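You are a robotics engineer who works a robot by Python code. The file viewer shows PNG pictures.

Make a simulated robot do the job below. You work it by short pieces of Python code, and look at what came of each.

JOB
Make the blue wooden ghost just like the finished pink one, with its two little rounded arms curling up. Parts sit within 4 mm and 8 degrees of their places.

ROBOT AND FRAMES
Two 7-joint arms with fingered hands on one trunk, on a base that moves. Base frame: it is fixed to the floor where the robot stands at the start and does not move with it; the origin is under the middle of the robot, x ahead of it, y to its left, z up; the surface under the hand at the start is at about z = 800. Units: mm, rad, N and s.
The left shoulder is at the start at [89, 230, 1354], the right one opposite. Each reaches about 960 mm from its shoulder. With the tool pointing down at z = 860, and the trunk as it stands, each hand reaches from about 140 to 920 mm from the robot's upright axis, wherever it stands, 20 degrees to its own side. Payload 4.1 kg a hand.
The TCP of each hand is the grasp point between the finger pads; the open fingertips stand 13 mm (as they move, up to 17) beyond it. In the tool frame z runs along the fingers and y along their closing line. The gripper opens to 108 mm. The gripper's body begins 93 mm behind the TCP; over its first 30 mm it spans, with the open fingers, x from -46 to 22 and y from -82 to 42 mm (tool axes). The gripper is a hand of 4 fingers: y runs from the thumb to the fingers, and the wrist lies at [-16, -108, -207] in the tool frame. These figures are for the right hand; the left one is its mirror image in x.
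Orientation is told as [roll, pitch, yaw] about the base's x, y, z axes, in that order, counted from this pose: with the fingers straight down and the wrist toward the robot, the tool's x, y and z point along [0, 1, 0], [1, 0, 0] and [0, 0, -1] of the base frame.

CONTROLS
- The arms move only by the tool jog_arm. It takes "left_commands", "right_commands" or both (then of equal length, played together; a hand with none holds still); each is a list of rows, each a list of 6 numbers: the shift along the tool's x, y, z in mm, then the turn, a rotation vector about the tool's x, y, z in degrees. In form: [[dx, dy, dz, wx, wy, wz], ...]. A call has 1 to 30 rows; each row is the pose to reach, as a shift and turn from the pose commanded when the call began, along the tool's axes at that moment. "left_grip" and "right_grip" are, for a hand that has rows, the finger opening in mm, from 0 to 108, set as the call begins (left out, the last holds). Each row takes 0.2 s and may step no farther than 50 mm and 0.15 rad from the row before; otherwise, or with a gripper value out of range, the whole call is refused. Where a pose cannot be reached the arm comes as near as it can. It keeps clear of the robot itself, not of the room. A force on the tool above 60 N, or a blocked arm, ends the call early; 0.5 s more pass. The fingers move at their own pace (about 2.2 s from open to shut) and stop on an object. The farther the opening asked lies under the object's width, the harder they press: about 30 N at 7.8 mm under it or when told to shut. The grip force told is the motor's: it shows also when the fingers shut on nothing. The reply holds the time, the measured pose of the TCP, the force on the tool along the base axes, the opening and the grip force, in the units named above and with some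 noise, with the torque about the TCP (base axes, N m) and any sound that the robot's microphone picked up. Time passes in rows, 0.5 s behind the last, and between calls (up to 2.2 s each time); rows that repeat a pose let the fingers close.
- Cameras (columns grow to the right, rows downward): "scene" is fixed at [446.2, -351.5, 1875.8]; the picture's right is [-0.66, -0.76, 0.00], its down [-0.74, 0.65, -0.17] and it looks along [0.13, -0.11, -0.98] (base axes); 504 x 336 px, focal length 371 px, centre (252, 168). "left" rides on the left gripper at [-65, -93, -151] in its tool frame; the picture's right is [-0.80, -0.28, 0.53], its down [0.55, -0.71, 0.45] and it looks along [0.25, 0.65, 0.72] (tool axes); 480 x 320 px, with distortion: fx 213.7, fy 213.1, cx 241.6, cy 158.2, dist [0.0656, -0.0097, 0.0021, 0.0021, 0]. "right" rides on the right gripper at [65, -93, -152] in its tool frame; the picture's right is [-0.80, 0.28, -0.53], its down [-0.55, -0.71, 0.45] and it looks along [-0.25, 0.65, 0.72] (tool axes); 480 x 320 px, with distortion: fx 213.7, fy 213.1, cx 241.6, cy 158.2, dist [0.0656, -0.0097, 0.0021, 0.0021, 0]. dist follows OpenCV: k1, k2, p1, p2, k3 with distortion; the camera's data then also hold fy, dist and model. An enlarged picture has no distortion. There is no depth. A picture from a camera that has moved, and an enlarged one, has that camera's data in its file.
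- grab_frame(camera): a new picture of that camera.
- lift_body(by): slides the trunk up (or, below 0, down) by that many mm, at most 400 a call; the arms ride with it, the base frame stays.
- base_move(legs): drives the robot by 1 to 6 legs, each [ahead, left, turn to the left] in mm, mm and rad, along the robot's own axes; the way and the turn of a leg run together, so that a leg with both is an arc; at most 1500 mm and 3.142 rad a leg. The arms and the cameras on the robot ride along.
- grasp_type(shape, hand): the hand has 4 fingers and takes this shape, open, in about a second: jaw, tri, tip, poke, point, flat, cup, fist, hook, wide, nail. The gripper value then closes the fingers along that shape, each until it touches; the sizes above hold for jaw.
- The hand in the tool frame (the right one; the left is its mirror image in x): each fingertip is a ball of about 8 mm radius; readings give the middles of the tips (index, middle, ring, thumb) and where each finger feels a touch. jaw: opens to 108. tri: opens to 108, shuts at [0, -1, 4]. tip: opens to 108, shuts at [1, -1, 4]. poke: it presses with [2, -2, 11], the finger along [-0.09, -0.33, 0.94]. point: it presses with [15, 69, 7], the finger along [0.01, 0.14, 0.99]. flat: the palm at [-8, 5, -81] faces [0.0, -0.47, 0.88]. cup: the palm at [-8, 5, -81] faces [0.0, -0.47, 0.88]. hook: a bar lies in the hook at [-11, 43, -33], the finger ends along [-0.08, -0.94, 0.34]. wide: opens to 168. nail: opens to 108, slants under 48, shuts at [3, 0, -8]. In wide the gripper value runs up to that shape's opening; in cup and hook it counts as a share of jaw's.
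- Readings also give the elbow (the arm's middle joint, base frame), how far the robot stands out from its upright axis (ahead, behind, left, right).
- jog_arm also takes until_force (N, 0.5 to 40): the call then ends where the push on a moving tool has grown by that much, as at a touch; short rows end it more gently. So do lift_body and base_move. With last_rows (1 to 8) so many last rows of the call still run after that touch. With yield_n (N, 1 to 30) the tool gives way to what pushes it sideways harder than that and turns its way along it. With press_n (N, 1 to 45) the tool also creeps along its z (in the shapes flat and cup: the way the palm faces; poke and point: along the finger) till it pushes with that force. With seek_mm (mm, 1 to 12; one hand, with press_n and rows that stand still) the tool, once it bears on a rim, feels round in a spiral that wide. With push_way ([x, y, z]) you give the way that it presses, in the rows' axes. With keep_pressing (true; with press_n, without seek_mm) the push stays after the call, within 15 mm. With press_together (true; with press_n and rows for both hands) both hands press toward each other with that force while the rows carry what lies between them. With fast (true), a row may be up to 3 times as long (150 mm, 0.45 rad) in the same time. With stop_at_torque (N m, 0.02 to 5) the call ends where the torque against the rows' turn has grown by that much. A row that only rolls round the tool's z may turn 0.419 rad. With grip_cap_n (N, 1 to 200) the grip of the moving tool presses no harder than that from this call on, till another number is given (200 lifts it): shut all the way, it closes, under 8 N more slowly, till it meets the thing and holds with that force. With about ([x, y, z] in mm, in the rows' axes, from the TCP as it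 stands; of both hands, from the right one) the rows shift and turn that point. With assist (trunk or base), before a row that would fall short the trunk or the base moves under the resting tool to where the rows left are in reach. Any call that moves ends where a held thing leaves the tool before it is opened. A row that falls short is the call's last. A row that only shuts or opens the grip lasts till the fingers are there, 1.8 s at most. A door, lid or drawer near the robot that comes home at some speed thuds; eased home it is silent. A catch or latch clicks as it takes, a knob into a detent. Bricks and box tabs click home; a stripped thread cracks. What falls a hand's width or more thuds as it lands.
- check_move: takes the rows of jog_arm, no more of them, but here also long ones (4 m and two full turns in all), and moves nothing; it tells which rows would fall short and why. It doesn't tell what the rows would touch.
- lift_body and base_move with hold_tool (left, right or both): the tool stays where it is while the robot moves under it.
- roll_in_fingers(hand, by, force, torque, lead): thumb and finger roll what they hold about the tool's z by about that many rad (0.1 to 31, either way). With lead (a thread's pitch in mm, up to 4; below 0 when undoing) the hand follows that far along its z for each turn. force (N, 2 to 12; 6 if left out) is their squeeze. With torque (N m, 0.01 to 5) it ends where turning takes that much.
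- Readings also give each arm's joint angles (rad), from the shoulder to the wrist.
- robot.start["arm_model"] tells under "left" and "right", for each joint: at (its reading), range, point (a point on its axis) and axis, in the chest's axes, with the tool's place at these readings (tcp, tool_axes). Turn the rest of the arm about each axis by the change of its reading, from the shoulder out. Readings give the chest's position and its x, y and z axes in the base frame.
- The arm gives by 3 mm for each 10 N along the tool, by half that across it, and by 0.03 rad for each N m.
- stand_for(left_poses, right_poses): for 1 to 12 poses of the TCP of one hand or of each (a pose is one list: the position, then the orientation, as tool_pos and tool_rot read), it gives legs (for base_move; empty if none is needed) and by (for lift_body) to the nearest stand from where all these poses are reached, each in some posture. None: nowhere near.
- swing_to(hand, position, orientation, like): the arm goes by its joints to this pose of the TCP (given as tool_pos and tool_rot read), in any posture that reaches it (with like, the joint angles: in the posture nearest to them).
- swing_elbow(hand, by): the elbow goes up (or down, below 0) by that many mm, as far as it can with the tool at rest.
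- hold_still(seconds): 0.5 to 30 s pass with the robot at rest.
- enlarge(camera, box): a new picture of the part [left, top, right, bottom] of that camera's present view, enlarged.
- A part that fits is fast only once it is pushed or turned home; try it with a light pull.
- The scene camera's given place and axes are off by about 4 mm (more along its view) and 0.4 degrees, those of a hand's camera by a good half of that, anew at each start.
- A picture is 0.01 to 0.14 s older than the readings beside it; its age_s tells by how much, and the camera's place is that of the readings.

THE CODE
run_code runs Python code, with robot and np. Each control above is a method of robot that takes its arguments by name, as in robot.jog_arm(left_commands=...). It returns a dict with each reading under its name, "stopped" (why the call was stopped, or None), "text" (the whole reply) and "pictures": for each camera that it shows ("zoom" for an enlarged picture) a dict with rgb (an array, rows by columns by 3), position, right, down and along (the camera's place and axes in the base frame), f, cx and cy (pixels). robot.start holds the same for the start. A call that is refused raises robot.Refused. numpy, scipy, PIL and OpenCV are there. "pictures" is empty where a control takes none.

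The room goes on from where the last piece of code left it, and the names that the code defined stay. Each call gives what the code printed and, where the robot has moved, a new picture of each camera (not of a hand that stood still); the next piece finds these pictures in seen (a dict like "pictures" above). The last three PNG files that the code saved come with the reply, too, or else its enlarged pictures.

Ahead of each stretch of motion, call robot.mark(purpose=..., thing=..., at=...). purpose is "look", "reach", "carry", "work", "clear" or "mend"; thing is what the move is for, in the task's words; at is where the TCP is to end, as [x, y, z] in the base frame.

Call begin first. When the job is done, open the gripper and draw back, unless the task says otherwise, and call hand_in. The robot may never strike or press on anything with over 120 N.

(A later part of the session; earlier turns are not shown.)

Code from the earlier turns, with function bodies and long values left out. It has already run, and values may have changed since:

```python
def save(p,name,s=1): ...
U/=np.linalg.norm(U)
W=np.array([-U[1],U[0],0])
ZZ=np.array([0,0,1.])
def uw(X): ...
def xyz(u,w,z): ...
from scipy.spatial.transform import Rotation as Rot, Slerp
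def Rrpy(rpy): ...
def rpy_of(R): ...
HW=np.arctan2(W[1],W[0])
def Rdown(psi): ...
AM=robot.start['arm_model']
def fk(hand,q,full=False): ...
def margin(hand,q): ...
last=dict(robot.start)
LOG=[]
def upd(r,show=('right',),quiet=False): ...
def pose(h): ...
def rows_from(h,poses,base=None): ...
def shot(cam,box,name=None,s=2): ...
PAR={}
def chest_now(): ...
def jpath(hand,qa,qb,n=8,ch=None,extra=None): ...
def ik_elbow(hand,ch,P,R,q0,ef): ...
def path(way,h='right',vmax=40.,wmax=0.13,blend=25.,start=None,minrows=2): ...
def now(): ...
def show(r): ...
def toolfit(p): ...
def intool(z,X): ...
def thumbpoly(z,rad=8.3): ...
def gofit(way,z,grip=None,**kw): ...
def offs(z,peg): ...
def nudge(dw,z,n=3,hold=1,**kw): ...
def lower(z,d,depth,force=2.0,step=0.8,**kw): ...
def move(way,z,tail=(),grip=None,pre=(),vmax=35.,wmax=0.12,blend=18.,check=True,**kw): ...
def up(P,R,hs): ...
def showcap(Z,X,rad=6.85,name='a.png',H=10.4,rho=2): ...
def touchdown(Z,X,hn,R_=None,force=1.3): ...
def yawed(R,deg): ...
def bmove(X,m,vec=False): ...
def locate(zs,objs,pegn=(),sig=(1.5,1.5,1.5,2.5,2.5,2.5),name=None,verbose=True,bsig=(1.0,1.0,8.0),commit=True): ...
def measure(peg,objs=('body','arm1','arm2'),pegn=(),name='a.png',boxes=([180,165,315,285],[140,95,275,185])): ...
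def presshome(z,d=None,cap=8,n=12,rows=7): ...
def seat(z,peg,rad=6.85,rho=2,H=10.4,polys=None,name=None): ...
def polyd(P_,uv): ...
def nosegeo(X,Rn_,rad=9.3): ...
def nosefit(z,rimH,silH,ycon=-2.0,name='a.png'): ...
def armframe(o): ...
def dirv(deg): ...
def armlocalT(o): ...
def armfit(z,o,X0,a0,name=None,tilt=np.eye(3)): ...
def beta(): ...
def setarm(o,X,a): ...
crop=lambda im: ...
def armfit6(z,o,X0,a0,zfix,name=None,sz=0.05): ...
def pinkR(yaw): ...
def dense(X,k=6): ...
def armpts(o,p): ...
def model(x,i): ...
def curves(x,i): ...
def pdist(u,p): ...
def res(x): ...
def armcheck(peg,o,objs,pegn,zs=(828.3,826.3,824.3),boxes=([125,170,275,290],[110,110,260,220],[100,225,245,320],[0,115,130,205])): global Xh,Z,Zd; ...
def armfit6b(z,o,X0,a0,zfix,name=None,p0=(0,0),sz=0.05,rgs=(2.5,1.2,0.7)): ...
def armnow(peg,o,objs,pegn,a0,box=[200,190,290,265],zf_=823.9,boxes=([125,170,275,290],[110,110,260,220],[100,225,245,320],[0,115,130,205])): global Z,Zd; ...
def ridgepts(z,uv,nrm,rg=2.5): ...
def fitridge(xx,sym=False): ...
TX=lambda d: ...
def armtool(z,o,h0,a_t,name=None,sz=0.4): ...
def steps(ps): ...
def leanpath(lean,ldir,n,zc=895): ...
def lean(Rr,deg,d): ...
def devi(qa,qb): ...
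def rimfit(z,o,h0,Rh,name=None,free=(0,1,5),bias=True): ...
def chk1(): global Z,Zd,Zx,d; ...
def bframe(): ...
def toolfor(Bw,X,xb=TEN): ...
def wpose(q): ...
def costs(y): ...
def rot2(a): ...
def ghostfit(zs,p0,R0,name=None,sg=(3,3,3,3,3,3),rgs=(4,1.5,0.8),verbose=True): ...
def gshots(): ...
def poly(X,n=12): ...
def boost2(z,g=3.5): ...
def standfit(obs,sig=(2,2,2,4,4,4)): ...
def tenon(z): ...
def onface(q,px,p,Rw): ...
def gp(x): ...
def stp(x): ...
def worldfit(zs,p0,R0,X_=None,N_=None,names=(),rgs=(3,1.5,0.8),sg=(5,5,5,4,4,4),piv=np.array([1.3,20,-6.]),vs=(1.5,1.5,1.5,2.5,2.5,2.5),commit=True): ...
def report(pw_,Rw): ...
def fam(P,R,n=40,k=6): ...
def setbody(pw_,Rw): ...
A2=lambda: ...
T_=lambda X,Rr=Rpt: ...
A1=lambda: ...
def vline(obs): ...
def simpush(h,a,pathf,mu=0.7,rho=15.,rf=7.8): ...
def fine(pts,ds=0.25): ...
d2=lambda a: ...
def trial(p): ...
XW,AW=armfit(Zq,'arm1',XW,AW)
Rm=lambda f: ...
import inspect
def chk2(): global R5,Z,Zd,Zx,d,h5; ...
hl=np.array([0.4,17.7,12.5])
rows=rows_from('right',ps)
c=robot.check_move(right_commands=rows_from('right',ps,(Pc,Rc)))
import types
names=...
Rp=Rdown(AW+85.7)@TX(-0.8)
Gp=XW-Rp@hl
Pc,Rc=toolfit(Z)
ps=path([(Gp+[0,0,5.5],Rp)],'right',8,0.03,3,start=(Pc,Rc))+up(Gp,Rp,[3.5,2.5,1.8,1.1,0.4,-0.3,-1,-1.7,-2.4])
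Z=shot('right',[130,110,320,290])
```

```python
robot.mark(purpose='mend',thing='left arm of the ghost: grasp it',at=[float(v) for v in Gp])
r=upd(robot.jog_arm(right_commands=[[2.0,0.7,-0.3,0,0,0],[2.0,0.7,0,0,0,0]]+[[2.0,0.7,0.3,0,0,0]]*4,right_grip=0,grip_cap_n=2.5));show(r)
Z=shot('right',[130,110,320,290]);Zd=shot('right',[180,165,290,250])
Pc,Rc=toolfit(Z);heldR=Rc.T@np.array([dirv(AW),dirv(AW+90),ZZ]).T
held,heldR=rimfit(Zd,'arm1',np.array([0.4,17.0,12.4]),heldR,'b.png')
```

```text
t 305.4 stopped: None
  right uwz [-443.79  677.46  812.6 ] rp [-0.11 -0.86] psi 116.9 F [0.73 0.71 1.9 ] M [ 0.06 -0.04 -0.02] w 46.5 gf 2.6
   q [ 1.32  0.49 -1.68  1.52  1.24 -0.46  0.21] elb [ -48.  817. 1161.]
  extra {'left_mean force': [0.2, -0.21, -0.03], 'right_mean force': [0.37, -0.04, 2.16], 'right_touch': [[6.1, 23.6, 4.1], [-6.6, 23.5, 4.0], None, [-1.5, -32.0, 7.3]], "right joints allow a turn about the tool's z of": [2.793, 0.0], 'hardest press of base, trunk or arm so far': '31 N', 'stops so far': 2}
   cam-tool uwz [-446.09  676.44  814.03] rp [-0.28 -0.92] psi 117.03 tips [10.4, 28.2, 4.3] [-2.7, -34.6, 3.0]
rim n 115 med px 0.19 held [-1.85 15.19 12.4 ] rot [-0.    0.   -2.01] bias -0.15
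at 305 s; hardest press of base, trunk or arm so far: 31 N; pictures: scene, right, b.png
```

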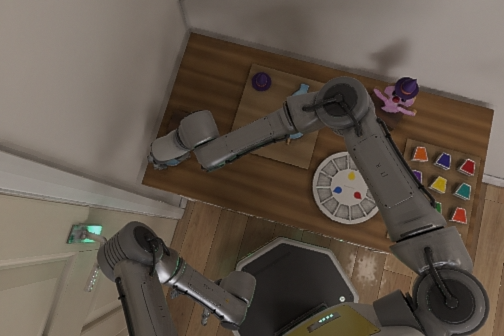

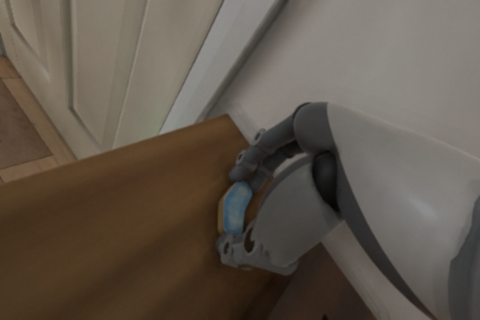

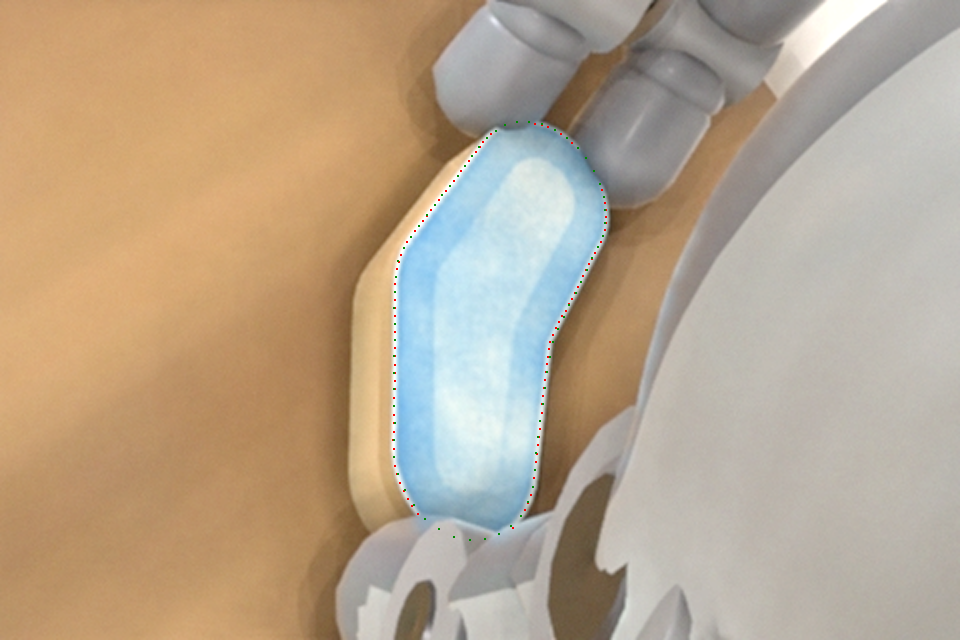

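```python
for i in (85,86,87): print(LOG[i]['right_joint angles'],uw(np.array(LOG[i]['right_elbow'])))
ch=chest_now()
at=180+beta()+24.4; Rt=np.array([dirv(at),dirv(at+90),ZZ]).T@heldR.T; G=np.r_[PAR['pAL'],823.56]-Rt@held
print(uw(G),np.degrees(rpy_of(Rt)-[0,0,HW]))
Pe=G+[0,0,52]-10*U-22*W;Re=lean(yawed(Rt,-10),10,235)
qlike=np.array([1.5,0.81,-1.85,1.24,-1.32,1.62,-0.32])
qe,e=ik_elbow('right',ch,Pe,Re,qlike,lambda el,q:(q-qlike)*1.0);print(qe.round(2),e)
qn=np.array(last['right_joint angles'])
Pc,Rc=pose('right')
for name,Ps,Rs in [('above',Pc+[0,0,70]+20*U,Rc),('mid',xyz(-350,740,900),Rdown(110)),('mid2',xyz(-300,790,900),Rdown(105))]:
    qs,e=ik_elbow('right',ch,Ps,Rs,qn,lambda el,q:(q-qn)*1.0);print(name,qs.round(2),e,devi(qs,qe));jpath('right',qs,qe,8,ch)
```

```text
[1.094, 1.218, -1.581, 1.934, 0.648, -0.344, 0.717] [ 222.48  889.61 1208.9 ]
[1.477, 0.812, -1.81, 1.253, -1.347, 1.632, -0.304] [  35.02  872.91 1260.3 ]
[1.466, 0.714, -1.901, 1.223, -1.527, 1.606, -0.319] [   2.8   857.35 1241.9 ]
[-169.52  900.43  835.71] [ -0.28  -0.92 -70.01]
[ 1.5   0.8  -1.85  1.24 -1.33  1.61 -0.35] 9.030753085426113e-05
above [ 1.4   0.61 -1.64  1.7   1.27 -0.53  0.27] 0.0010049835423160403 (np.float64(159.0), np.float64(883.0))
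0.00 tcp [-424.  677.  883.] elb [ -25.  841. 1208.] wr [-332.  742. 1088.] cam [-309.  662. 1033.] z [-0.01 -0.01 -1.  ]
0.12 tcp [-484.  708.  935.] elb [ -19.  845. 1215.] wr [-334.  763. 1107.] cam [-321.  699. 1032.] z [-0.38  0.13 -0.91]
0.25 tcp [-511.  711.  988.] elb [ -13.  849. 1222.] wr [-332.  779. 1122.] cam [-329.  734. 1034.] z [-0.67  0.16 -0.73]
0.38 tcp [-506.  694. 1018.] elb [  -7.  853. 1229.] wr [-327.  790. 1133.] cam [-332.  767. 1037.] z [-0.84  0.06 -0.54]
0.50 tcp [-473.  675. 1014.] elb [  -0.  856. 1236.] wr [-319.  801. 1138.] cam [-331.  799. 1039.] z [-0.89 -0.12 -0.44]
0.62 tcp [-417.  676.  979.] elb [   6.  859. 1242.] wr [-309.  812. 1136.] cam [-325.  831. 1040.] z [-0.82 -0.31 -0.49]
0.75 tcp [-345.  712.  931.] elb [  13.  862. 1249.] wr [-296.  827. 1128.] cam [-313.  865. 1038.] z [-0.64 -0.4  -0.66]
0.88 tcp [-264.  783.  893.] elb [  20.  865. 1255.] wr [-282.  847. 1117.] cam [-294.  903. 1037.] z [-0.39 -0.34 -0.86]
1.00 tcp [-180.  878.  888.] elb [  27.  868. 1262.] wr [-265.  874. 1105.] cam [-270.  948. 1039.] z [-0.08 -0.14 -0.99]
mid [ 1.35  0.85 -1.62  1.89  1.16 -0.56  0.38] 0.00281907100168155 (np.float64(161.0), np.float64(885.0))
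0.00 tcp [-350.  740.  900.] elb [  58.  877. 1224.] wr [-254.  792. 1107.] cam [-240.  711. 1052.] z [ 0. -0. -1.]
0.12 tcp [-415.  762.  949.] elb [  54.  876. 1228.] wr [-264.  806. 1122.] cam [-256.  739. 1048.] z [-0.35  0.15 -0.92]
0.25 tcp [-451.  757.  996.] elb [  50.  875. 1233.] wr [-271.  814. 1133.] cam [-268.  768. 1046.] z [-0.64  0.19 -0.75]
0.38 tcp [-456.  732. 1021.] elb [  46.  874. 1238.] wr [-275.  820. 1141.] cam [-279.  795. 1045.] z [-0.82  0.1  -0.56]
0.50 tcp [-433.  705. 1014.] elb [  42.  873. 1242.] wr [-277.  824. 1142.] cam [-286.  822. 1044.] z [-0.88 -0.08 -0.47]
0.62 tcp [-387.  699.  978.] elb [  38.  872. 1247.] wr [-276.  829. 1138.] cam [-290.  849. 1042.] z [-0.82 -0.27 -0.51]
0.75 tcp [-325.  726.  930.] elb [  34.  871. 1252.] wr [-275.  838. 1129.] cam [-288.  877. 1039.] z [-0.65 -0.37 -0.67]
0.88 tcp [-253.  790.  893.] elb [  31.  869. 1257.] wr [-271.  853. 1118.] cam [-282.  910. 1037.] z [-0.39 -0.33 -0.86]
1.00 tcp [-180.  878.  888.] elb [  27.  868. 1262.] wr [-265.  874. 1105.] cam [-270.  948. 1039.] z [-0.08 -0.14 -0.99]
mid2 [ 1.31  1.   -1.62  1.95  1.14 -0.53  0.39] 0.0033418705439771657 (np.float64(173.0), np.float64(885.0))
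0.00 tcp [-300.  790.  900.] elb [ 116.  890. 1231.] wr [-200.  834. 1107.] cam [-193.  751. 1052.] z [ 0. -0. -1.]
0.12 tcp [-369.  810.  948.] elb [ 104.  888. 1234.] wr [-216.  843. 1121.] cam [-212.  776. 1048.] z [-0.34  0.17 -0.93]
0.25 tcp [-411.  799.  993.] elb [  93.  886. 1237.] wr [-229.  847. 1132.] cam [-229.  800. 1045.] z [-0.62  0.22 -0.75]
0.38 tcp [-423.  767. 1018.] elb [  82.  884. 1241.] wr [-240.  848. 1139.] cam [-244.  823. 1043.] z [-0.81  0.13 -0.58]
0.50 tcp [-407.  733. 1011.] elb [  71.  882. 1244.] wr [-249.  847. 1141.] cam [-257.  845. 1042.] z [-0.87 -0.05 -0.48]
0.62 tcp [-367.  719.  976.] elb [  60.  879. 1248.] wr [-255.  847. 1137.] cam [-266.  866. 1040.] z [-0.82 -0.25 -0.52]
0.75 tcp [-310.  739.  929.] elb [  49.  875. 1253.] wr [-260.  850. 1128.] cam [-272.  889. 1038.] z [-0.65 -0.36 -0.67]
0.88 tcp [-245.  796.  892.] elb [  38.  872. 1257.] wr [-264.  859. 1117.] cam [-274.  916. 1036.] z [-0.39 -0.32 -0.86]
1.00 tcp [-180.  878.  888.] elb [  27.  868. 1262.] wr [-265.  874. 1105.] cam [-270.  948. 1039.] z [-0.08 -0.14 -0.99]
at 305 s; hardest press of base, trunk or arm so far: 31 N; pictures: none, as the robot has not moved
```

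```python
robot.mark(purpose='mend',thing='left arm of the ghost: carry it to its peg',at=[float(v) for v in G])
Z=shot('right',[130,110,320,290]);Pc,Rc=toolfit(Z)
pre=up(Pc,Rc,[3,9,17])
r=move([(Pc+[0,0,55]+15*U,Rc),(xyz(-292,800,897),Rdown(104))],Z,pre=pre,vmax=32,blend=25)
Zd=shot('right',[180,165,290,250]);h5,R5=rimfit(Zd,'arm1',held,heldR,'b.png')
zs=shot('scene',[265,75,340,150]);save(boost2(zs,1.8),'a.png',2)
```

```text
t 309.2 stopped: None
  right uwz [-290.43  798.52  895.7 ] rp [0.4 0. ] psi 103.8 F [ 0.44 -0.06  0.  ] M [ 0.02 -0.    0.  ] w 45.3 gf 2.8
   q [ 1.32  1.02 -1.65  1.98  1.11 -0.52  0.44] elb [ 126.  891. 1230.]
  extra {'right_touch': [[5.7, 24.1, 5.2], [-6.6, 24.5, 4.3], None, [-3.1, -25.5, 3.2]], "right joints allow a turn about the tool's z of": [2.618, -0.175], 'hardest press of base, trunk or arm so far': '31 N', 'stops so far': 2}
   cam-tool uwz [-290.71  797.54  896.18] rp [0.25 0.03] psi 103.94 tips [9.7, 27.4, 4.0] [-2.9, -32.6, 2.7]
rim n 112 med px 0.19 held [-1.69 15.36 12.4 ] rot [0.   0.   0.01] bias -0.07
at 309 s; hardest press of base, trunk or arm so far: 31 N; pictures: scene, right, b.png, a.png
```

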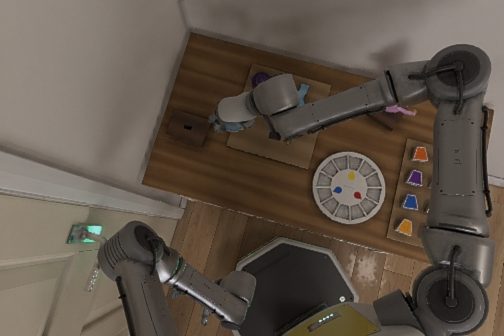

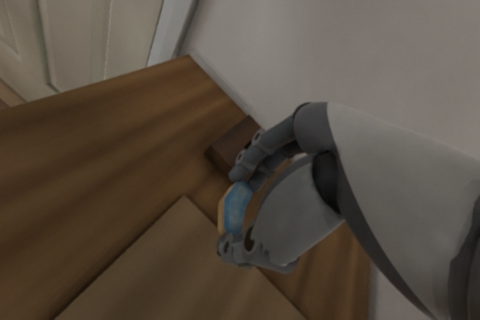

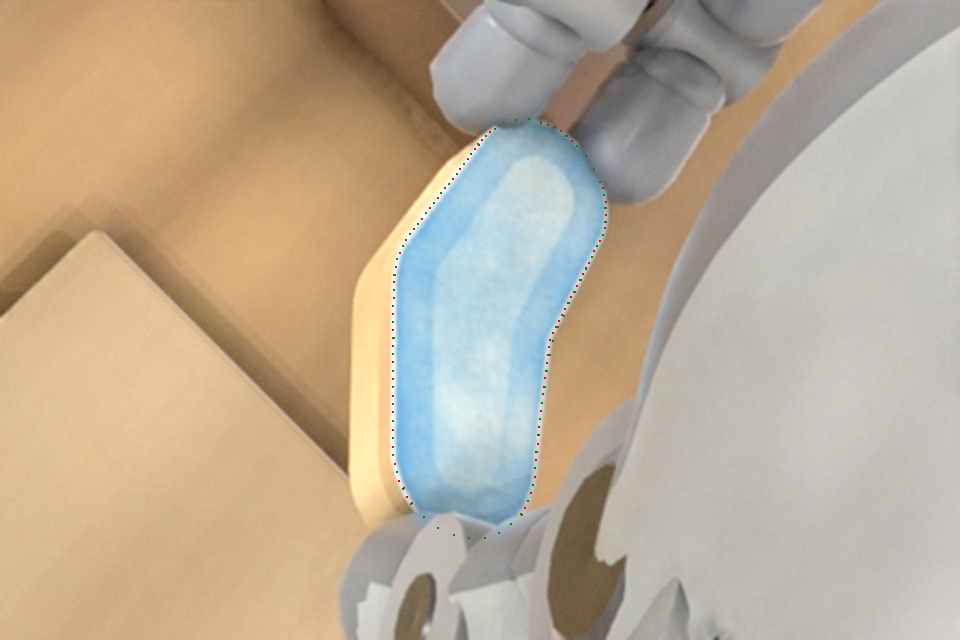

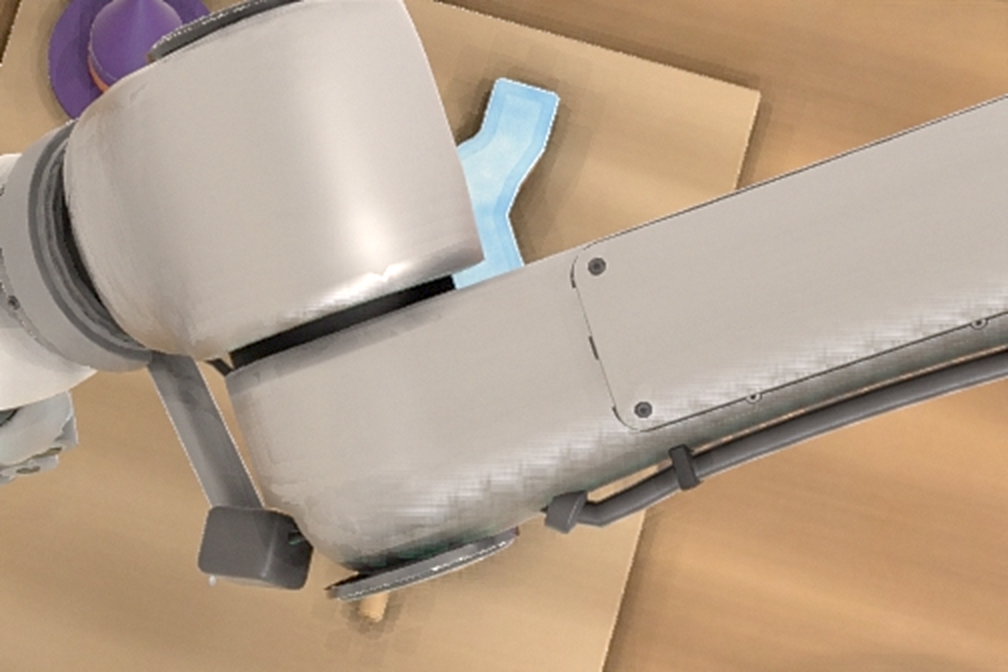

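```python
held,heldR=h5,R5
qn=np.array(last['right_joint angles']);print(devi(qn,qe))
r=upd(robot.swing_to(hand='right',position=[float(v) for v in Pe],orientation=[float(v) for v in rpy_of(Re)],like=[float(v) for v in qe]));show(r)
Zd=shot('right',[180,165,290,250]);h5,R5=rimfit(Zd,'arm1',held,heldR)
Z=shot('right',[130,60,370,280],'a.png')
zs=shot('scene',[265,75,340,150]);save(boost2(zs,1.8),'b.png',2)
```

```text
(np.float64(170.0), np.float64(885.0))
Traceback (most recent call last):
  File "code222", line 3, in <module>
    r=upd(robot.swing_to(hand='right',position=[float(v) for v in Pe],orientation=[float(v) for v in rpy_of(Re)],like=[float(v) for v in qe]));show(r)
          ~~~~~~~~~~~~~~^^^^^^^^^^^^^^^^^^^^^^^^^^^^^^^^^^^^^^^^^^^^^^^^^^^^^^^^^^^^^^^^^^^^^^^^^^^^^^^^^^^^^^^^^^^^^^^^^^^^^^^^^^^^^^^^^^^^^
Refused: it found no way there; nothing moved
at 309 s; hardest press of base, trunk or arm so far: 31 N; pictures: scene
```

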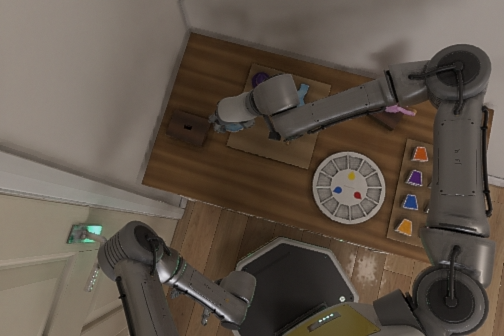

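```python
q85=np.array(LOG[85]['right_joint angles']);q86=np.array(LOG[86]['right_joint angles']);print('earlier',devi(q85,q86))
def devi2(qa,qb):
    A=wpose(qa)[0];B=wpose(qb)[0];return max(np.linalg.norm(wpose(qa+(qb-qa)*s)[0]-(A+(B-A)*s)) for s in np.linspace(0,1,21)).round()
print(devi2(q85,q86),devi2(qn,qe))
res=[]
for dy in (-10,-25,-40):
  for ln in (10,20,30):
    for ld in (180,235,270):
      for du,dw,dz in [(-10,-22,52),(-30,-50,60),(-30,-50,90)]:
        P_=G+[0,0,dz]+du*U+dw*W;R_=lean(yawed(Rt,dy),ln,ld)
        q_,e=ik_elbow('right',ch,P_,R_,qlike,lambda el,q:(q-qlike)*1.0)
        if e<0.5: res.append((devi(qn,q_)[0],devi2(qn,q_),dy,ln,ld,du,dw,dz,q_.round(2)))
res.sort(key=lambda a:a[0]+0.0*a[1])
for a in res[::4]: print(a)
```

```text
earlier (np.float64(168.0), np.float64(880.0))
178.0 223.0
(np.float64(118.0), np.float64(155.0), -40, 30, 270, -10, -22, 52, array([ 1.48,  0.51, -2.51,  0.58, -0.39,  1.96, -0.64]))
(np.float64(154.0), np.float64(201.0), -25, 30, 180, -10, -22, 52, array([ 1.43,  1.05, -1.75,  1.54, -1.38,  1.22, -0.01]))
(np.float64(161.0), np.float64(210.0), -25, 20, 180, -10, -22, 52, array([ 1.47,  0.95, -1.79,  1.42, -1.34,  1.39, -0.02]))
(np.float64(165.0), np.float64(217.0), -25, 10, 180, -10, -22, 52, array([ 1.49,  0.83, -1.84,  1.28, -1.3 ,  1.55, -0.04]))
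(np.float64(166.0), np.float64(213.0), -40, 10, 270, -10, -22, 52, array([ 1.42,  0.7 , -1.84,  0.91, -1.08,  1.82, -0.11]))
(np.float64(169.0), np.float64(218.0), -25, 10, 270, -10, -22, 52, array([ 1.46,  0.71, -1.86,  1.01, -1.19,  1.78, -0.27]))
(np.float64(170.0), np.float64(218.0), -10, 20, 235, -10, -22, 52, array([ 1.45,  0.87, -1.79,  1.22, -1.26,  1.56, -0.48]))
(np.float64(171.0), np.float64(207.0), -40, 20, 235, -30, -50, 60, array([ 1.39,  0.79, -1.76,  1.05, -0.99,  1.69, -0.13]))
(np.float64(172.0), np.float64(212.0), -25, 20, 180, -30, -50, 60, array([ 1.49,  0.9 , -1.78,  1.44, -1.33,  1.4 ,  0.05]))
(np.float64(174.0), np.float64(222.0), -10, 20, 270, -10, -22, 52, array([ 1.45,  0.73, -1.84,  1.  , -1.23,  1.77, -0.6 ]))
(np.float64(175.0), np.float64(212.0), -25, 20, 235, -30, -50, 60, array([ 1.43,  0.8 , -1.77,  1.14, -1.12,  1.64, -0.28]))
(np.float64(177.0), np.float64(213.0), -10, 30, 235, -30, -50, 60, array([ 1.41,  0.89, -1.72,  1.23, -1.17,  1.54, -0.55]))
(np.float64(178.0), np.float64(223.0), -10, 30, 270, -10, -22, 52, array([ 1.4 ,  0.69, -1.81,  0.85, -1.16,  1.86, -0.79]))
(np.float64(179.0), np.float64(205.0), -25, 30, 180, -30, -50, 90, array([ 1.5 ,  1.03, -1.73,  1.59, -1.36,  1.27,  0.07]))
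(np.float64(181.0), np.float64(211.0), -40, 10, 180, -30, -50, 90, array([ 1.52,  0.83, -1.81,  1.27, -1.13,  1.59,  0.17]))
(np.float64(183.0), np.float64(224.0), -10, 10, 270, -30, -50, 60, array([ 1.51,  0.69, -1.86,  1.15, -1.28,  1.72, -0.35]))
(np.float64(185.0), np.float64(222.0), -10, 30, 270, -30, -50, 60, array([ 1.42,  0.67, -1.79,  0.89, -1.14,  1.87, -0.71]))
(np.float64(187.0), np.float64(215.0), -10, 30, 180, -30, -50, 90, array([ 1.53,  1.02, -1.74,  1.67, -1.52,  1.28,  0.  ]))
(np.float64(188.0), np.float64(218.0), -25, 20, 270, -30, -50, 90, array([ 1.47,  0.69, -1.81,  0.95, -1.08,  1.9 , -0.36]))
(np.float64(193.0), np.float64(225.0), -10, 10, 235, -30, -50, 90, array([ 1.56,  0.78, -1.82,  1.28, -1.29,  1.66, -0.28]))
(np.float64(195.0), np.float64(228.0), -10, 10, 180, -30, -50, 90, array([ 1.59,  0.81, -1.83,  1.42, -1.39,  1.58, -0.1 ]))
at 309 s; hardest press of base, trunk or arm so far: 31 N; pictures: none, as the robot has not moved
```

```python
from scipy.optimize import minimize
def cost(q):
    P_,R_=wpose(q);a=np.degrees(Rot.from_matrix(Rt.T@R_).magnitude());A=wpose(qn)[0]
    dv=max(np.linalg.norm(wpose(qn+(q-qn)*s)[0]-(A+(P_-A)*s)) for s in (0.4,0.5,0.6))
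    return a+0.15*np.linalg.norm(P_-G-[0,0,50])+0.2*max(0,dv-183)**2+0.5*max(0,885-P_[2])**2+200*max(0,0.25-margin('right',q))+3*np.sum((q-qlike)**2)
best=[]
for x0 in (qe,res[0][-1],res[4][-1]):
    s=minimize(cost,x0,method='Nelder-Mead',options=dict(maxfev=3000,xatol=1e-3,fatol=1e-2));P_,R_=wpose(s.x)
    print(s.fun,s.x.round(2),uw(P_),np.degrees(rpy_of(R_)-[0,0,HW]),devi2(qn,s.x),np.degrees(Rot.from_matrix(Rt.T@R_).magnitude()));best.append((s.fun,s.x))
qe2=min(best,key=lambda a:a[0])[1];jpath('right',qn,qe2,8,ch)
```

```text
24.525339806789503 [ 1.71  0.74 -2.32  1.25 -0.98  1.32 -0.28] [-171.91  899.82  884.95] [ -2.59   7.67 -90.79] 184.0 22.45833612553157
25.679448867262376 [ 1.7   0.5  -2.32  0.98 -1.    1.44 -0.42] [-252.88  894.89  884.87] [  0.78   3.97 -79.67] 185.0 10.901570223714698
35.75303308645058 [ 1.71  0.71 -2.32  1.25 -0.98  1.33 -0.03] [-173.42  899.81  884.84] [   4.44    7.2  -101.1 ] 185.0 32.68479544532345
0.00 tcp [-291.  793.  901.] elb [ 124.  891. 1236.] wr [-190.  835. 1108.] cam [-185.  752. 1053.] z [-0. -0. -1.]
0.12 tcp [-346.  812.  926.] elb [ 106.  889. 1244.] wr [-206.  843. 1111.] cam [-198.  775. 1039.] z [-0.25  0.17 -0.95]
0.25 tcp [-382.  810.  949.] elb [  89.  886. 1253.] wr [-220.  847. 1114.] cam [-210.  799. 1028.] z [-0.48  0.25 -0.84]
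0.38 tcp [-397.  791.  960.] elb [  73.  882. 1262.] wr [-232.  850. 1115.] cam [-220.  825. 1019.] z [-0.66  0.23 -0.72]
0.50 tcp [-389.  770.  951.] elb [  56.  877. 1272.] wr [-241.  852. 1113.] cam [-230.  851. 1015.] z [-0.75  0.11 -0.65]
0.62 tcp [-356.  760.  926.] elb [  41.  871. 1283.] wr [-248.  856. 1110.] cam [-237.  879. 1014.] z [-0.75 -0.04 -0.66]
0.75 tcp [-304.  777.  895.] elb [  26.  864. 1295.] wr [-251.  863. 1107.] cam [-242.  908. 1018.] z [-0.63 -0.15 -0.76]
0.88 tcp [-239.  825.  876.] elb [  12.  857. 1307.] wr [-252.  876. 1104.] cam [-244.  939. 1028.] z [-0.42 -0.16 -0.9 ]
1.00 tcp [-172.  900.  885.] elb [  -2.  848. 1320.] wr [-252.  894. 1105.] cam [-243.  973. 1045.] z [-0.13 -0.04 -0.99]
at 309 s; hardest press of base, trunk or arm so far: 31 N; pictures: none, as the robot has not moved
```

```python
qe2=best[0][1];Pe,Re=wpose(qe2)
r=upd(robot.swing_to(hand='right',position=[float(v) for v in Pe],orientation=[float(v) for v in rpy_of(Re)],like=[float(v) for v in qe2]));show(r)
Zd=shot('right',[180,165,290,250]);h5,R5=rimfit(Zd,'arm1',held,heldR)
Z=shot('right',[130,60,370,280],'a.png')
zs=shot('scene',[265,75,340,150]);save(boost2(zs,1.8),'b.png',2)
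```

```text
Traceback (most recent call last):
  File "code225", line 2, in <module>
    r=upd(robot.swing_to(hand='right',position=[float(v) for v in Pe],orientation=[float(v) for v in rpy_of(Re)],like=[float(v) for v in qe2]));show(r)
          ~~~~~~~~~~~~~~^^^^^^^^^^^^^^^^^^^^^^^^^^^^^^^^^^^^^^^^^^^^^^^^^^^^^^^^^^^^^^^^^^^^^^^^^^^^^^^^^^^^^^^^^^^^^^^^^^^^^^^^^^^^^^^^^^^^^^
Refused: it found no way there; nothing moved
at 309 s; hardest press of base, trunk or arm so far: 31 N; pictures: scene
```

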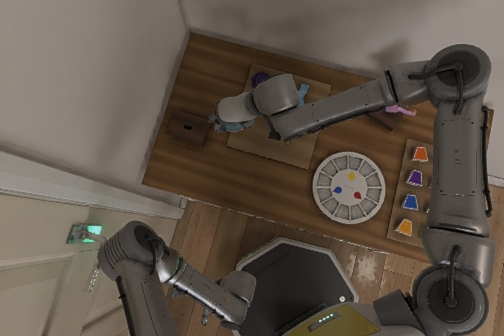

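```python
Ps=np.array(LOG[85]['right_tool_pos'])+[0,0,5];Rs=Rrpy(LOG[85]['right_tool_rot'])
Pe=np.array(LOG[86]['right_tool_pos']);Re=Rrpy(LOG[86]['right_tool_rot'])
Z=shot('right',[130,110,320,290])
r=move([(Ps,Rs)],Z,vmax=30)
qn=np.array(last['right_joint angles']);print(q85,devi2(qn,q86),devi(qn,q86))
try:
    r=upd(robot.swing_to(hand='right',position=[float(v) for v in Pe],orientation=[float(v) for v in rpy_of(Re)],like=[float(v) for v in q86]));show(r)
except robot.Refused as e: print(e)
Zd=shot('right',[180,165,290,250]);h5,R5=rimfit(Zd,'arm1',held,heldR)
Z=shot('right',[130,60,370,280],'a.png')
zs=shot('scene',[265,75,340,150]);save(boost2(zs,1.8),'b.png',2)
```

```text
t 310.9 stopped: None
  right uwz [-231.14  903.27  886.4 ] rp [-4.87 -8.71] psi 92.2 F [ 0.29 -0.81 -0.9 ] M [-0.04 -0.02 -0.01] w 45.9 gf 2.9
   q [ 1.03  1.22 -1.47  1.95  0.76 -0.4   0.59] elb [ 229.  886. 1196.]
  extra {'right_touch': [[6.3, 23.4, 3.8], [-7.7, 24.6, 4.0], None, [-3.0, -26.0, 3.5]], "right joints allow a turn about the tool's z of": [2.618, -0.175], 'hardest press of base, trunk or arm so far': '31 N', 'stops so far': 2}
   cam-tool uwz [-230.43  904.32  886.29] rp [-5.09 -8.75] psi 92.18 tips [9.7, 27.4, 4.0] [-2.5, -33.5, 2.1]
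[ 1.09  1.22 -1.58  1.93  0.65 -0.34  0.72] 195.0 (np.float64(184.0), np.float64(881.0))
it found no way there; nothing moved
rim n 114 med px 0.19 held [-1.79 15.57 12.4 ] rot [0.   0.   0.23] bias -0.08
at 311 s; hardest press of base, trunk or arm so far: 31 N; pictures: scene, right, a.png, b.png
```

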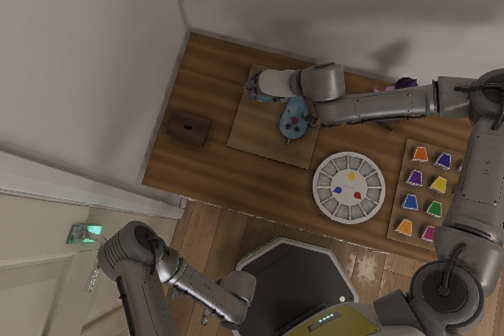

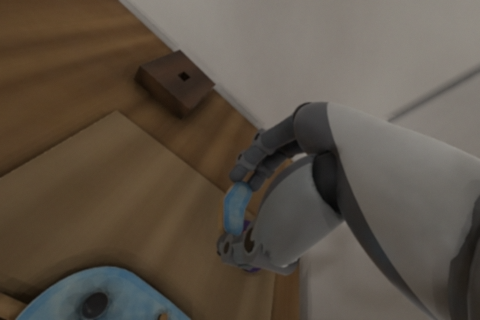

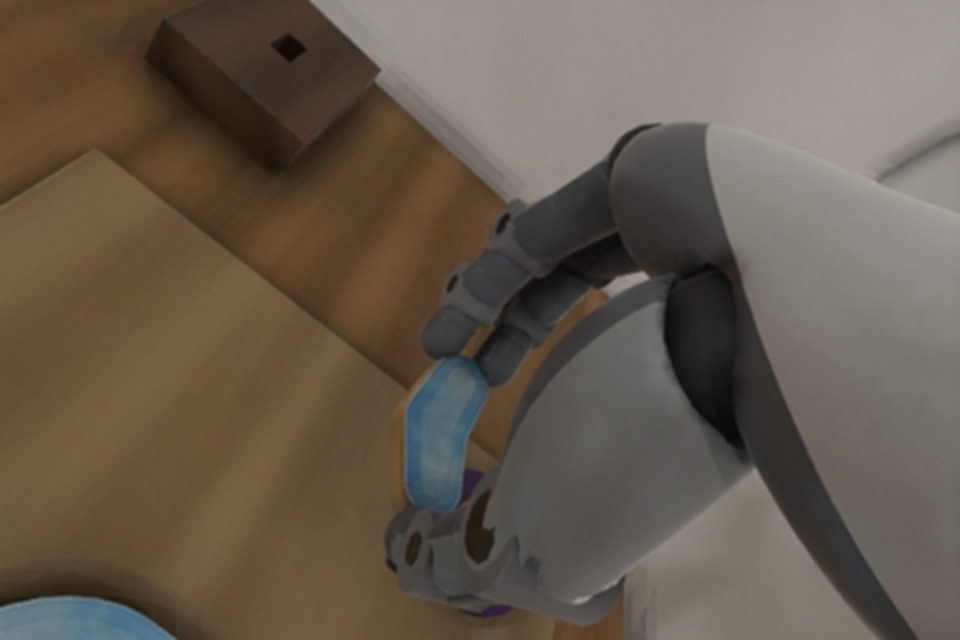

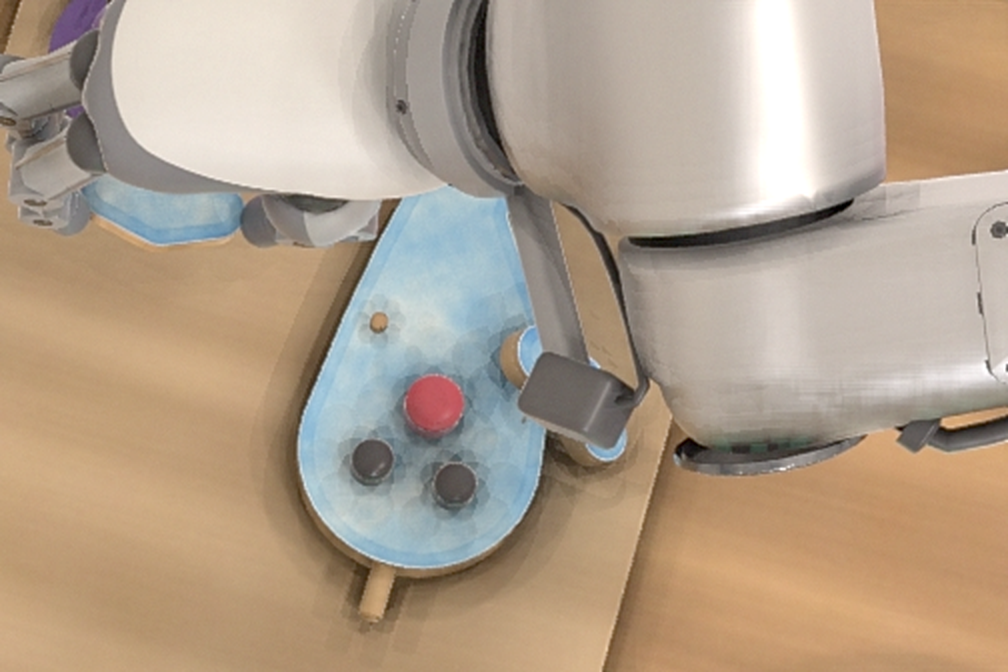

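```python
def cost(q,lim):
    P_,R_=wpose(q);a=np.degrees(Rot.from_matrix(Rt.T@R_).magnitude());A=wpose(qn)[0]
    dv=max(np.linalg.norm(wpose(qn+(q-qn)*s)[0]-(A+(P_-A)*s)) for s in (0.4,0.5,0.6))
    return a+0.15*np.linalg.norm(P_-G-[0,0,50])+0.2*max(0,dv-lim)**2+0.5*max(0,888-P_[2])**2+200*max(0,0.25-margin('right',q))+40*np.sum((q-q86)**2)
cand=[]
for lim in (176,165,150):
    s=minimize(cost,q86,args=(lim,),method='Nelder-Mead',options=dict(maxfev=3000,xatol=1e-3,fatol=1e-2));P_,R_=wpose(s.x)
    print(s.fun,s.x.round(2),uw(P_),np.degrees(rpy_of(R_)-[0,0,HW]),devi2(qn,s.x),devi(qn,s.x),np.degrees(Rot.from_matrix(Rt.T@R_).magnitude()));cand.append(s.x)
    jpath('right',qn,s.x,6,ch)
```

```text
23.578883038189893 [ 1.56  0.84 -2.01  1.22 -1.2   1.48 -0.46] [-171.3   902.34  887.85] [ -9.09   9.97 -81.22] 178.0 (np.float64(153.0), np.float64(879.0)) 17.46980639608577
0.00 tcp [-231.  898.  892.] elb [ 228.  886. 1199.] wr [ -93.  901. 1081.] cam [-115.  824. 1022.] z [-0.15  0.08 -0.98]
0.17 tcp [-301.  895.  936.] elb [ 195.  890. 1205.] wr [-125.  904. 1090.] cam [-134.  846. 1011.] z [-0.45  0.28 -0.85]
0.33 tcp [-341.  857.  962.] elb [ 162.  892. 1215.] wr [-156.  902. 1098.] cam [-156.  873. 1003.] z [-0.7   0.27 -0.66]
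0.50 tcp [-342.  811.  953.] elb [ 129.  891. 1228.] wr [-183.  897. 1102.] cam [-183.  902. 1003.] z [-0.83  0.08 -0.55]
0.67 tcp [-305.  792.  918.] elb [  97.  887. 1244.] wr [-207.  894. 1104.] cam [-211.  928. 1010.] z [-0.77 -0.16 -0.61]
0.83 tcp [-242.  824.  883.] elb [  66.  880. 1263.] wr [-227.  897. 1105.] cam [-235.  952. 1023.] z [-0.52 -0.28 -0.8 ]
1.00 tcp [-171.  902.  888.] elb [  36.  869. 1285.] wr [-244.  908. 1110.] cam [-251.  979. 1042.] z [-0.14 -0.18 -0.97]
32.713704155825 [ 1.56  0.87 -2.02  1.21 -1.11  1.43 -0.48] [-172.04  902.89  887.84] [-12.17  13.48 -86.15] 167.0 (np.float64(142.0), np.float64(882.0)) 23.745039089366184
0.00 tcp [-231.  898.  892.] elb [ 228.  886. 1199.] wr [ -93.  901. 1081.] cam [-115.  824. 1022.] z [-0.15  0.08 -0.98]
0.17 tcp [-297.  900.  934.] elb [ 197.  890. 1206.] wr [-122.  908. 1089.] cam [-131.  849. 1010.] z [-0.44  0.29 -0.85]
0.33 tcp [-336.  869.  959.] elb [ 166.  892. 1216.] wr [-150.  909. 1096.] cam [-151.  879. 1001.] z [-0.68  0.29 -0.67]
0.50 tcp [-339.  829.  953.] elb [ 135.  892. 1229.] wr [-176.  908. 1101.] cam [-175.  911. 1002.] z [-0.82  0.12 -0.56]
0.67 tcp [-306.  810.  921.] elb [ 105.  889. 1245.] wr [-198.  908. 1103.] cam [-201.  940. 1009.] z [-0.79 -0.12 -0.6 ]
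0.83 tcp [-246.  834.  888.] elb [  76.  882. 1264.] wr [-216.  914. 1106.] cam [-223.  966. 1022.] z [-0.58 -0.27 -0.77]
1.00 tcp [-172.  903.  888.] elb [  49.  873. 1285.] wr [-231.  927. 1113.] cam [-237.  994. 1041.] z [-0.21 -0.23 -0.95]
46.90830747511851 [ 1.55  0.91 -2.05  1.21 -0.99  1.36 -0.5 ] [-174.04  904.67  887.86] [-15.99  18.23 -92.81] 153.0 (np.float64(127.0), np.float64(885.0)) 31.85330713891977
0.00 tcp [-231.  898.  892.] elb [ 228.  886. 1199.] wr [ -93.  901. 1081.] cam [-115.  824. 1022.] z [-0.15  0.08 -0.98]
0.17 tcp [-291.  906.  929.] elb [ 200.  890. 1207.] wr [-119.  911. 1088.] cam [-128.  852. 1008.] z [-0.42  0.29 -0.86]
0.33 tcp [-327.  884.  953.] elb [ 172.  892. 1218.] wr [-143.  916. 1094.] cam [-144.  885.  999.] z [-0.66  0.32 -0.68]
0.50 tcp [-333.  851.  951.] elb [ 144.  892. 1231.] wr [-165.  919. 1098.] cam [-164.  921.  999.] z [-0.81  0.18 -0.56]
0.67 tcp [-306.  832.  924.] elb [ 117.  890. 1247.] wr [-184.  924. 1102.] cam [-186.  954. 1007.] z [-0.81 -0.06 -0.58]
0.83 tcp [-249.  848.  894.] elb [  91.  885. 1266.] wr [-199.  933. 1106.] cam [-205.  982. 1021.] z [-0.64 -0.24 -0.73]
1.00 tcp [-174.  905.  888.] elb [  66.  878. 1286.] wr [-211.  948. 1115.] cam [-217. 1011. 1039.] z [-0.31 -0.26 -0.91]
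at 311 s; hardest press of base, trunk or arm so far: 31 N; pictures: none, as the robot has not moved
```

```python
for q_ in cand:
    Pe,Re=wpose(q_)
    try:
        r=upd(robot.swing_to(hand='right',position=[float(v) for v in Pe],orientation=[float(v) for v in rpy_of(Re)],like=[float(v) for v in q_]));show(r);break
    except robot.Refused as e: print(e)
Zd=shot('right',[180,165,290,250]);h5,R5=rimfit(Zd,'arm1',held,heldR)
Z=shot('right',[130,60,370,280],'a.png')
zs=shot('scene',[265,75,340,150]);save(boost2(zs,1.8),'b.png',2)
```

```text
it found no way there; nothing moved
it found no way there; nothing moved
it found no way there; nothing moved
rim n 113 med px 0.19 held [-1.78 15.58 12.4 ] rot [ 0.   -0.    0.24] bias -0.08
at 311 s; hardest press of base, trunk or arm so far: 31 N; pictures: scene, a.png, b.png
```

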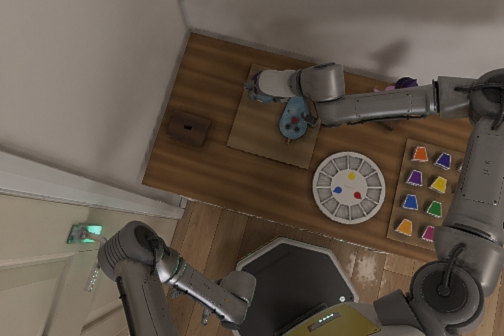

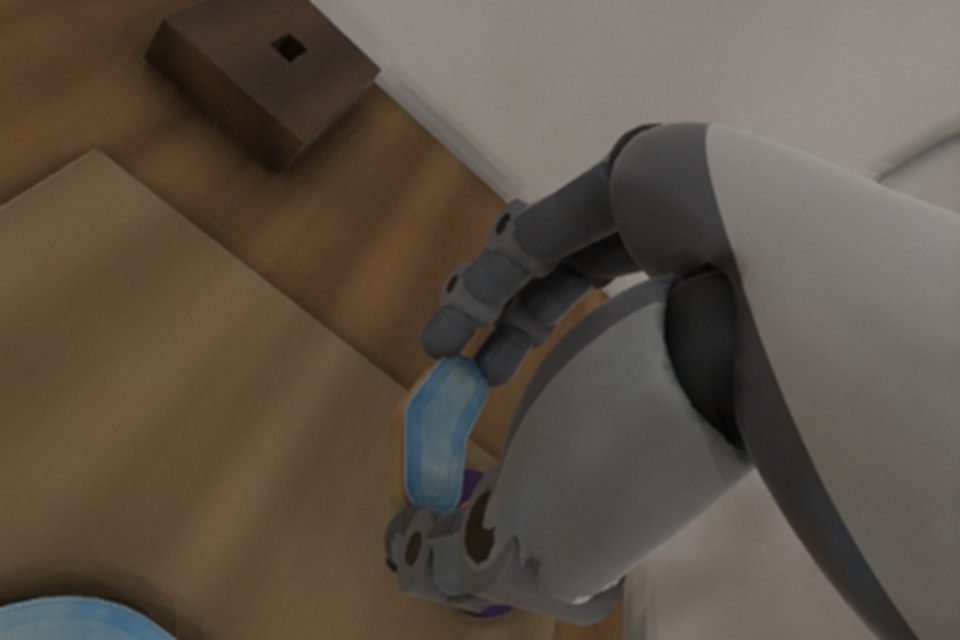

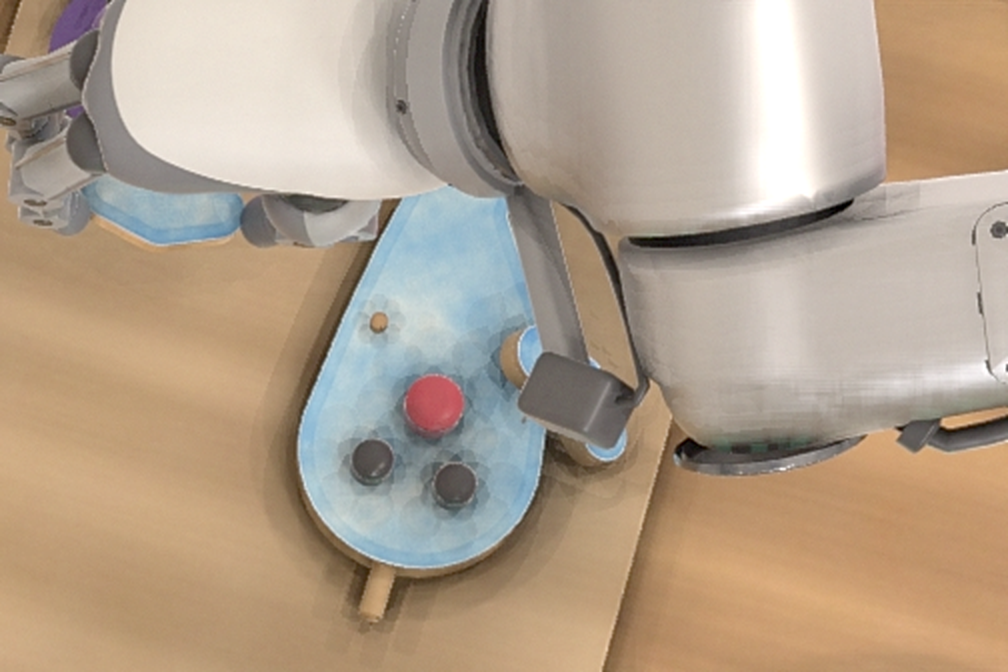

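```python
key="right joints allow a turn about the tool's z of"
def camgap(q,pt=(65,-93,-152)):
    p,r,pp,ax=fk('right',q,True);c=p+r@np.array(pt,float);a=pp[3];b=pp[5]
    ax5=np.array(ax[4]);ax6=np.array(ax[5]);e3=np.cross(ax5,ax6);v=c-pp[5]
    return np.array([v@ax5,v@ax6,v@e3]).round()
print(np.array(AM['right']['point']).round(),np.array(AM['right']['axis']).round(2))
seen_=set()
for i,L in enumerate(LOG):
    if key in L and 'right_joint angles' in L:
        q=np.array(L['right_joint angles']);k=(round(q[5],1),round(q[6],1))
        if k not in seen_: seen_.add(k);print(i,q[4:],L[key],camgap(q))
print('proven');[print(camgap(q85+(q86-q85)*s)) for s in np.linspace(0,1,9)]
print('refused');[print(camgap(qn+(cand[2]-qn)*s)) for s in np.linspace(0,1,9)]
```

```text
[[  66. -163.    1.]
 [  62. -236.    1.]
 [  68. -331.   66.]
 [ 101. -565.  197.]
 [ 151. -556.   99.]
 [ 266. -439.  -67.]
 [ 300. -439. -111.]] [[-0.   -0.95  0.3 ]
 [-0.98  0.06  0.18]
 [ 0.05 -0.82  0.57]
 [ 0.82  0.36  0.45]
 [ 0.33  0.34 -0.88]
 [ 0.63  0.61  0.48]
 [ 0.61 -0.   -0.8 ]]
10 [ 0.37 -0.74  1.44] [1.92, -6.283] [ 91. -32. -22.]
14 [ 0.33 -0.73  1.46] [2.094, -6.283] [ 92. -30. -23.]
16 [ 0.38 -0.76  1.45] [1.92, -6.283] [ 92. -31. -20.]
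25 [ 0.24 -0.75  1.46] [1.92, -5.934] [ 92. -30. -21.]
30 [ 0.11 -0.85  1.67] [1.745, -6.283] [ 97. -13. -15.]
37 [ 0.41 -1.08  1.77] [1.745, -6.283] [99. -5.  7.]
40 [ 0.22 -1.19  1.87] [1.396, -6.283] [98.  4. 18.]
46 [ 0.36 -0.63  1.32] [2.269, -5.934] [ 86. -41. -28.]
49 [ 0.31 -0.38  1.16] [2.269, -6.283] [ 74. -52. -42.]
55 [ 0.1  -0.65  1.17] [2.094, -0.873] [ 83. -51. -21.]
59 [ 0.36 -0.38  1.11] [2.269, -6.283] [ 73. -55. -39.]
61 [ 0.69 -0.35  0.84] [2.443, -0.349] [ 66. -70. -25.]
63 [ 0.68 -0.31  0.8 ] [2.443, -0.349] [ 64. -72. -25.]
68 [ 0.42 -0.65  1.19] [2.094, -6.283] [ 83. -50. -22.]
72 [ 0.5  -0.65  1.15] [2.094, -0.524] [ 82. -53. -20.]
73 [ 0.63 -1.74  2.37] [0.698, -2.094] [62. 44. 64.]
74 [ 0.6  -1.71  2.34] [0.698, -2.094] [65. 42. 62.]
76 [ 0.67 -1.77  2.34] [0.698, -1.92] [61. 41. 67.]
82 [ 0.79 -0.37  0.73] [2.618, -0.175] [ 63. -74. -17.]
85 [ 0.65 -0.34  0.72] [2.618, -0.175] [ 63. -75. -17.]
87 [-1.53  1.61 -0.32] [3.491, -3.84] [ 43. -71. -55.]
93 [-1.35  1.63  0.06] [3.142, -4.189] [ 13. -82. -54.]
94 [-1.37  1.61  0.04] [3.142, -4.189] [ 16. -82. -54.]
98 [-1.36  1.21  0.  ] [5.061, -1.92] [ 38. -81. -42.]
100 [-0.47 -1.66  0.44] [1.745, -1.571] [ 11. -82.  54.]
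101 [-0.48 -1.63  0.48] [1.571, -2.443] [ 16. -82.  54.]
107 [-0.48 -1.69  0.47] [1.396, -2.269] [ 12. -82.  55.]
109 [-0.63 -1.48  0.4 ] [2.793, -2.269] [ 17. -83.  52.]
113 [-1.28  1.56  0.23] [5.061, -4.887] [  3. -84. -53.]
116 [ 0.44 -1.01  1.71] [2.443, -2.269] [99. -9.  1.]
120 [ 1.31 -1.11  1.73] [0.873, -1.745] [98. -8. 10.]
121 [ 1.22 -1.08  1.86] [0.873, -1.047] [99.  3.  8.]
122 [ 1.18 -1.1   1.96] [1.047, -1.047] [98. 11. 10.]
123 [ 1.15 -0.57  0.52] [2.618, -0.175] [ 57. -81.  10.]
125 [ 1.11 -0.54  0.53] [2.618, -0.175] [ 57. -81.   8.]
128 [ 0.32 -0.74  1.35] [1.92, -0.698] [ 90. -38. -19.]
129 [ 0.3  -0.76  1.34] [1.92, -0.698] [ 90. -39. -18.]
131 [ 1.44 -0.51  0.09] [0.0, 0.0] [ 40. -83.  38.]
132 [ 1.26 -0.46  0.2 ] [2.793, 0.0] [ 45. -84.  28.]
134 [ 1.11 -0.52  0.44] [2.618, -0.175] [ 54. -82.  13.]
135 [ 0.76 -0.4   0.59] [2.618, -0.175] [ 60. -79.  -5.]
proven
[ 63. -75. -17.]
[ 55. -79. -22.]
[ 50. -82. -25.]
[ 46. -84. -27.]
[ 45. -84. -29.]
[ 45. -83. -32.]
[ 45. -80. -38.]
[ 44. -76. -46.]
[ 41. -71. -56.]
refused
[ 60. -79.  -5.]
[ 55. -82.  -7.]
[ 53. -84.  -8.]
[ 53. -84.  -8.]
[ 55. -82.  -9.]
[ 59. -79. -13.]
[ 63. -74. -19.]
[ 66. -68. -28.]
[ 67. -61. -40.]
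at 311 s; hardest press of base, trunk or arm so far: 31 N; pictures: none, as the robot has not moved
```

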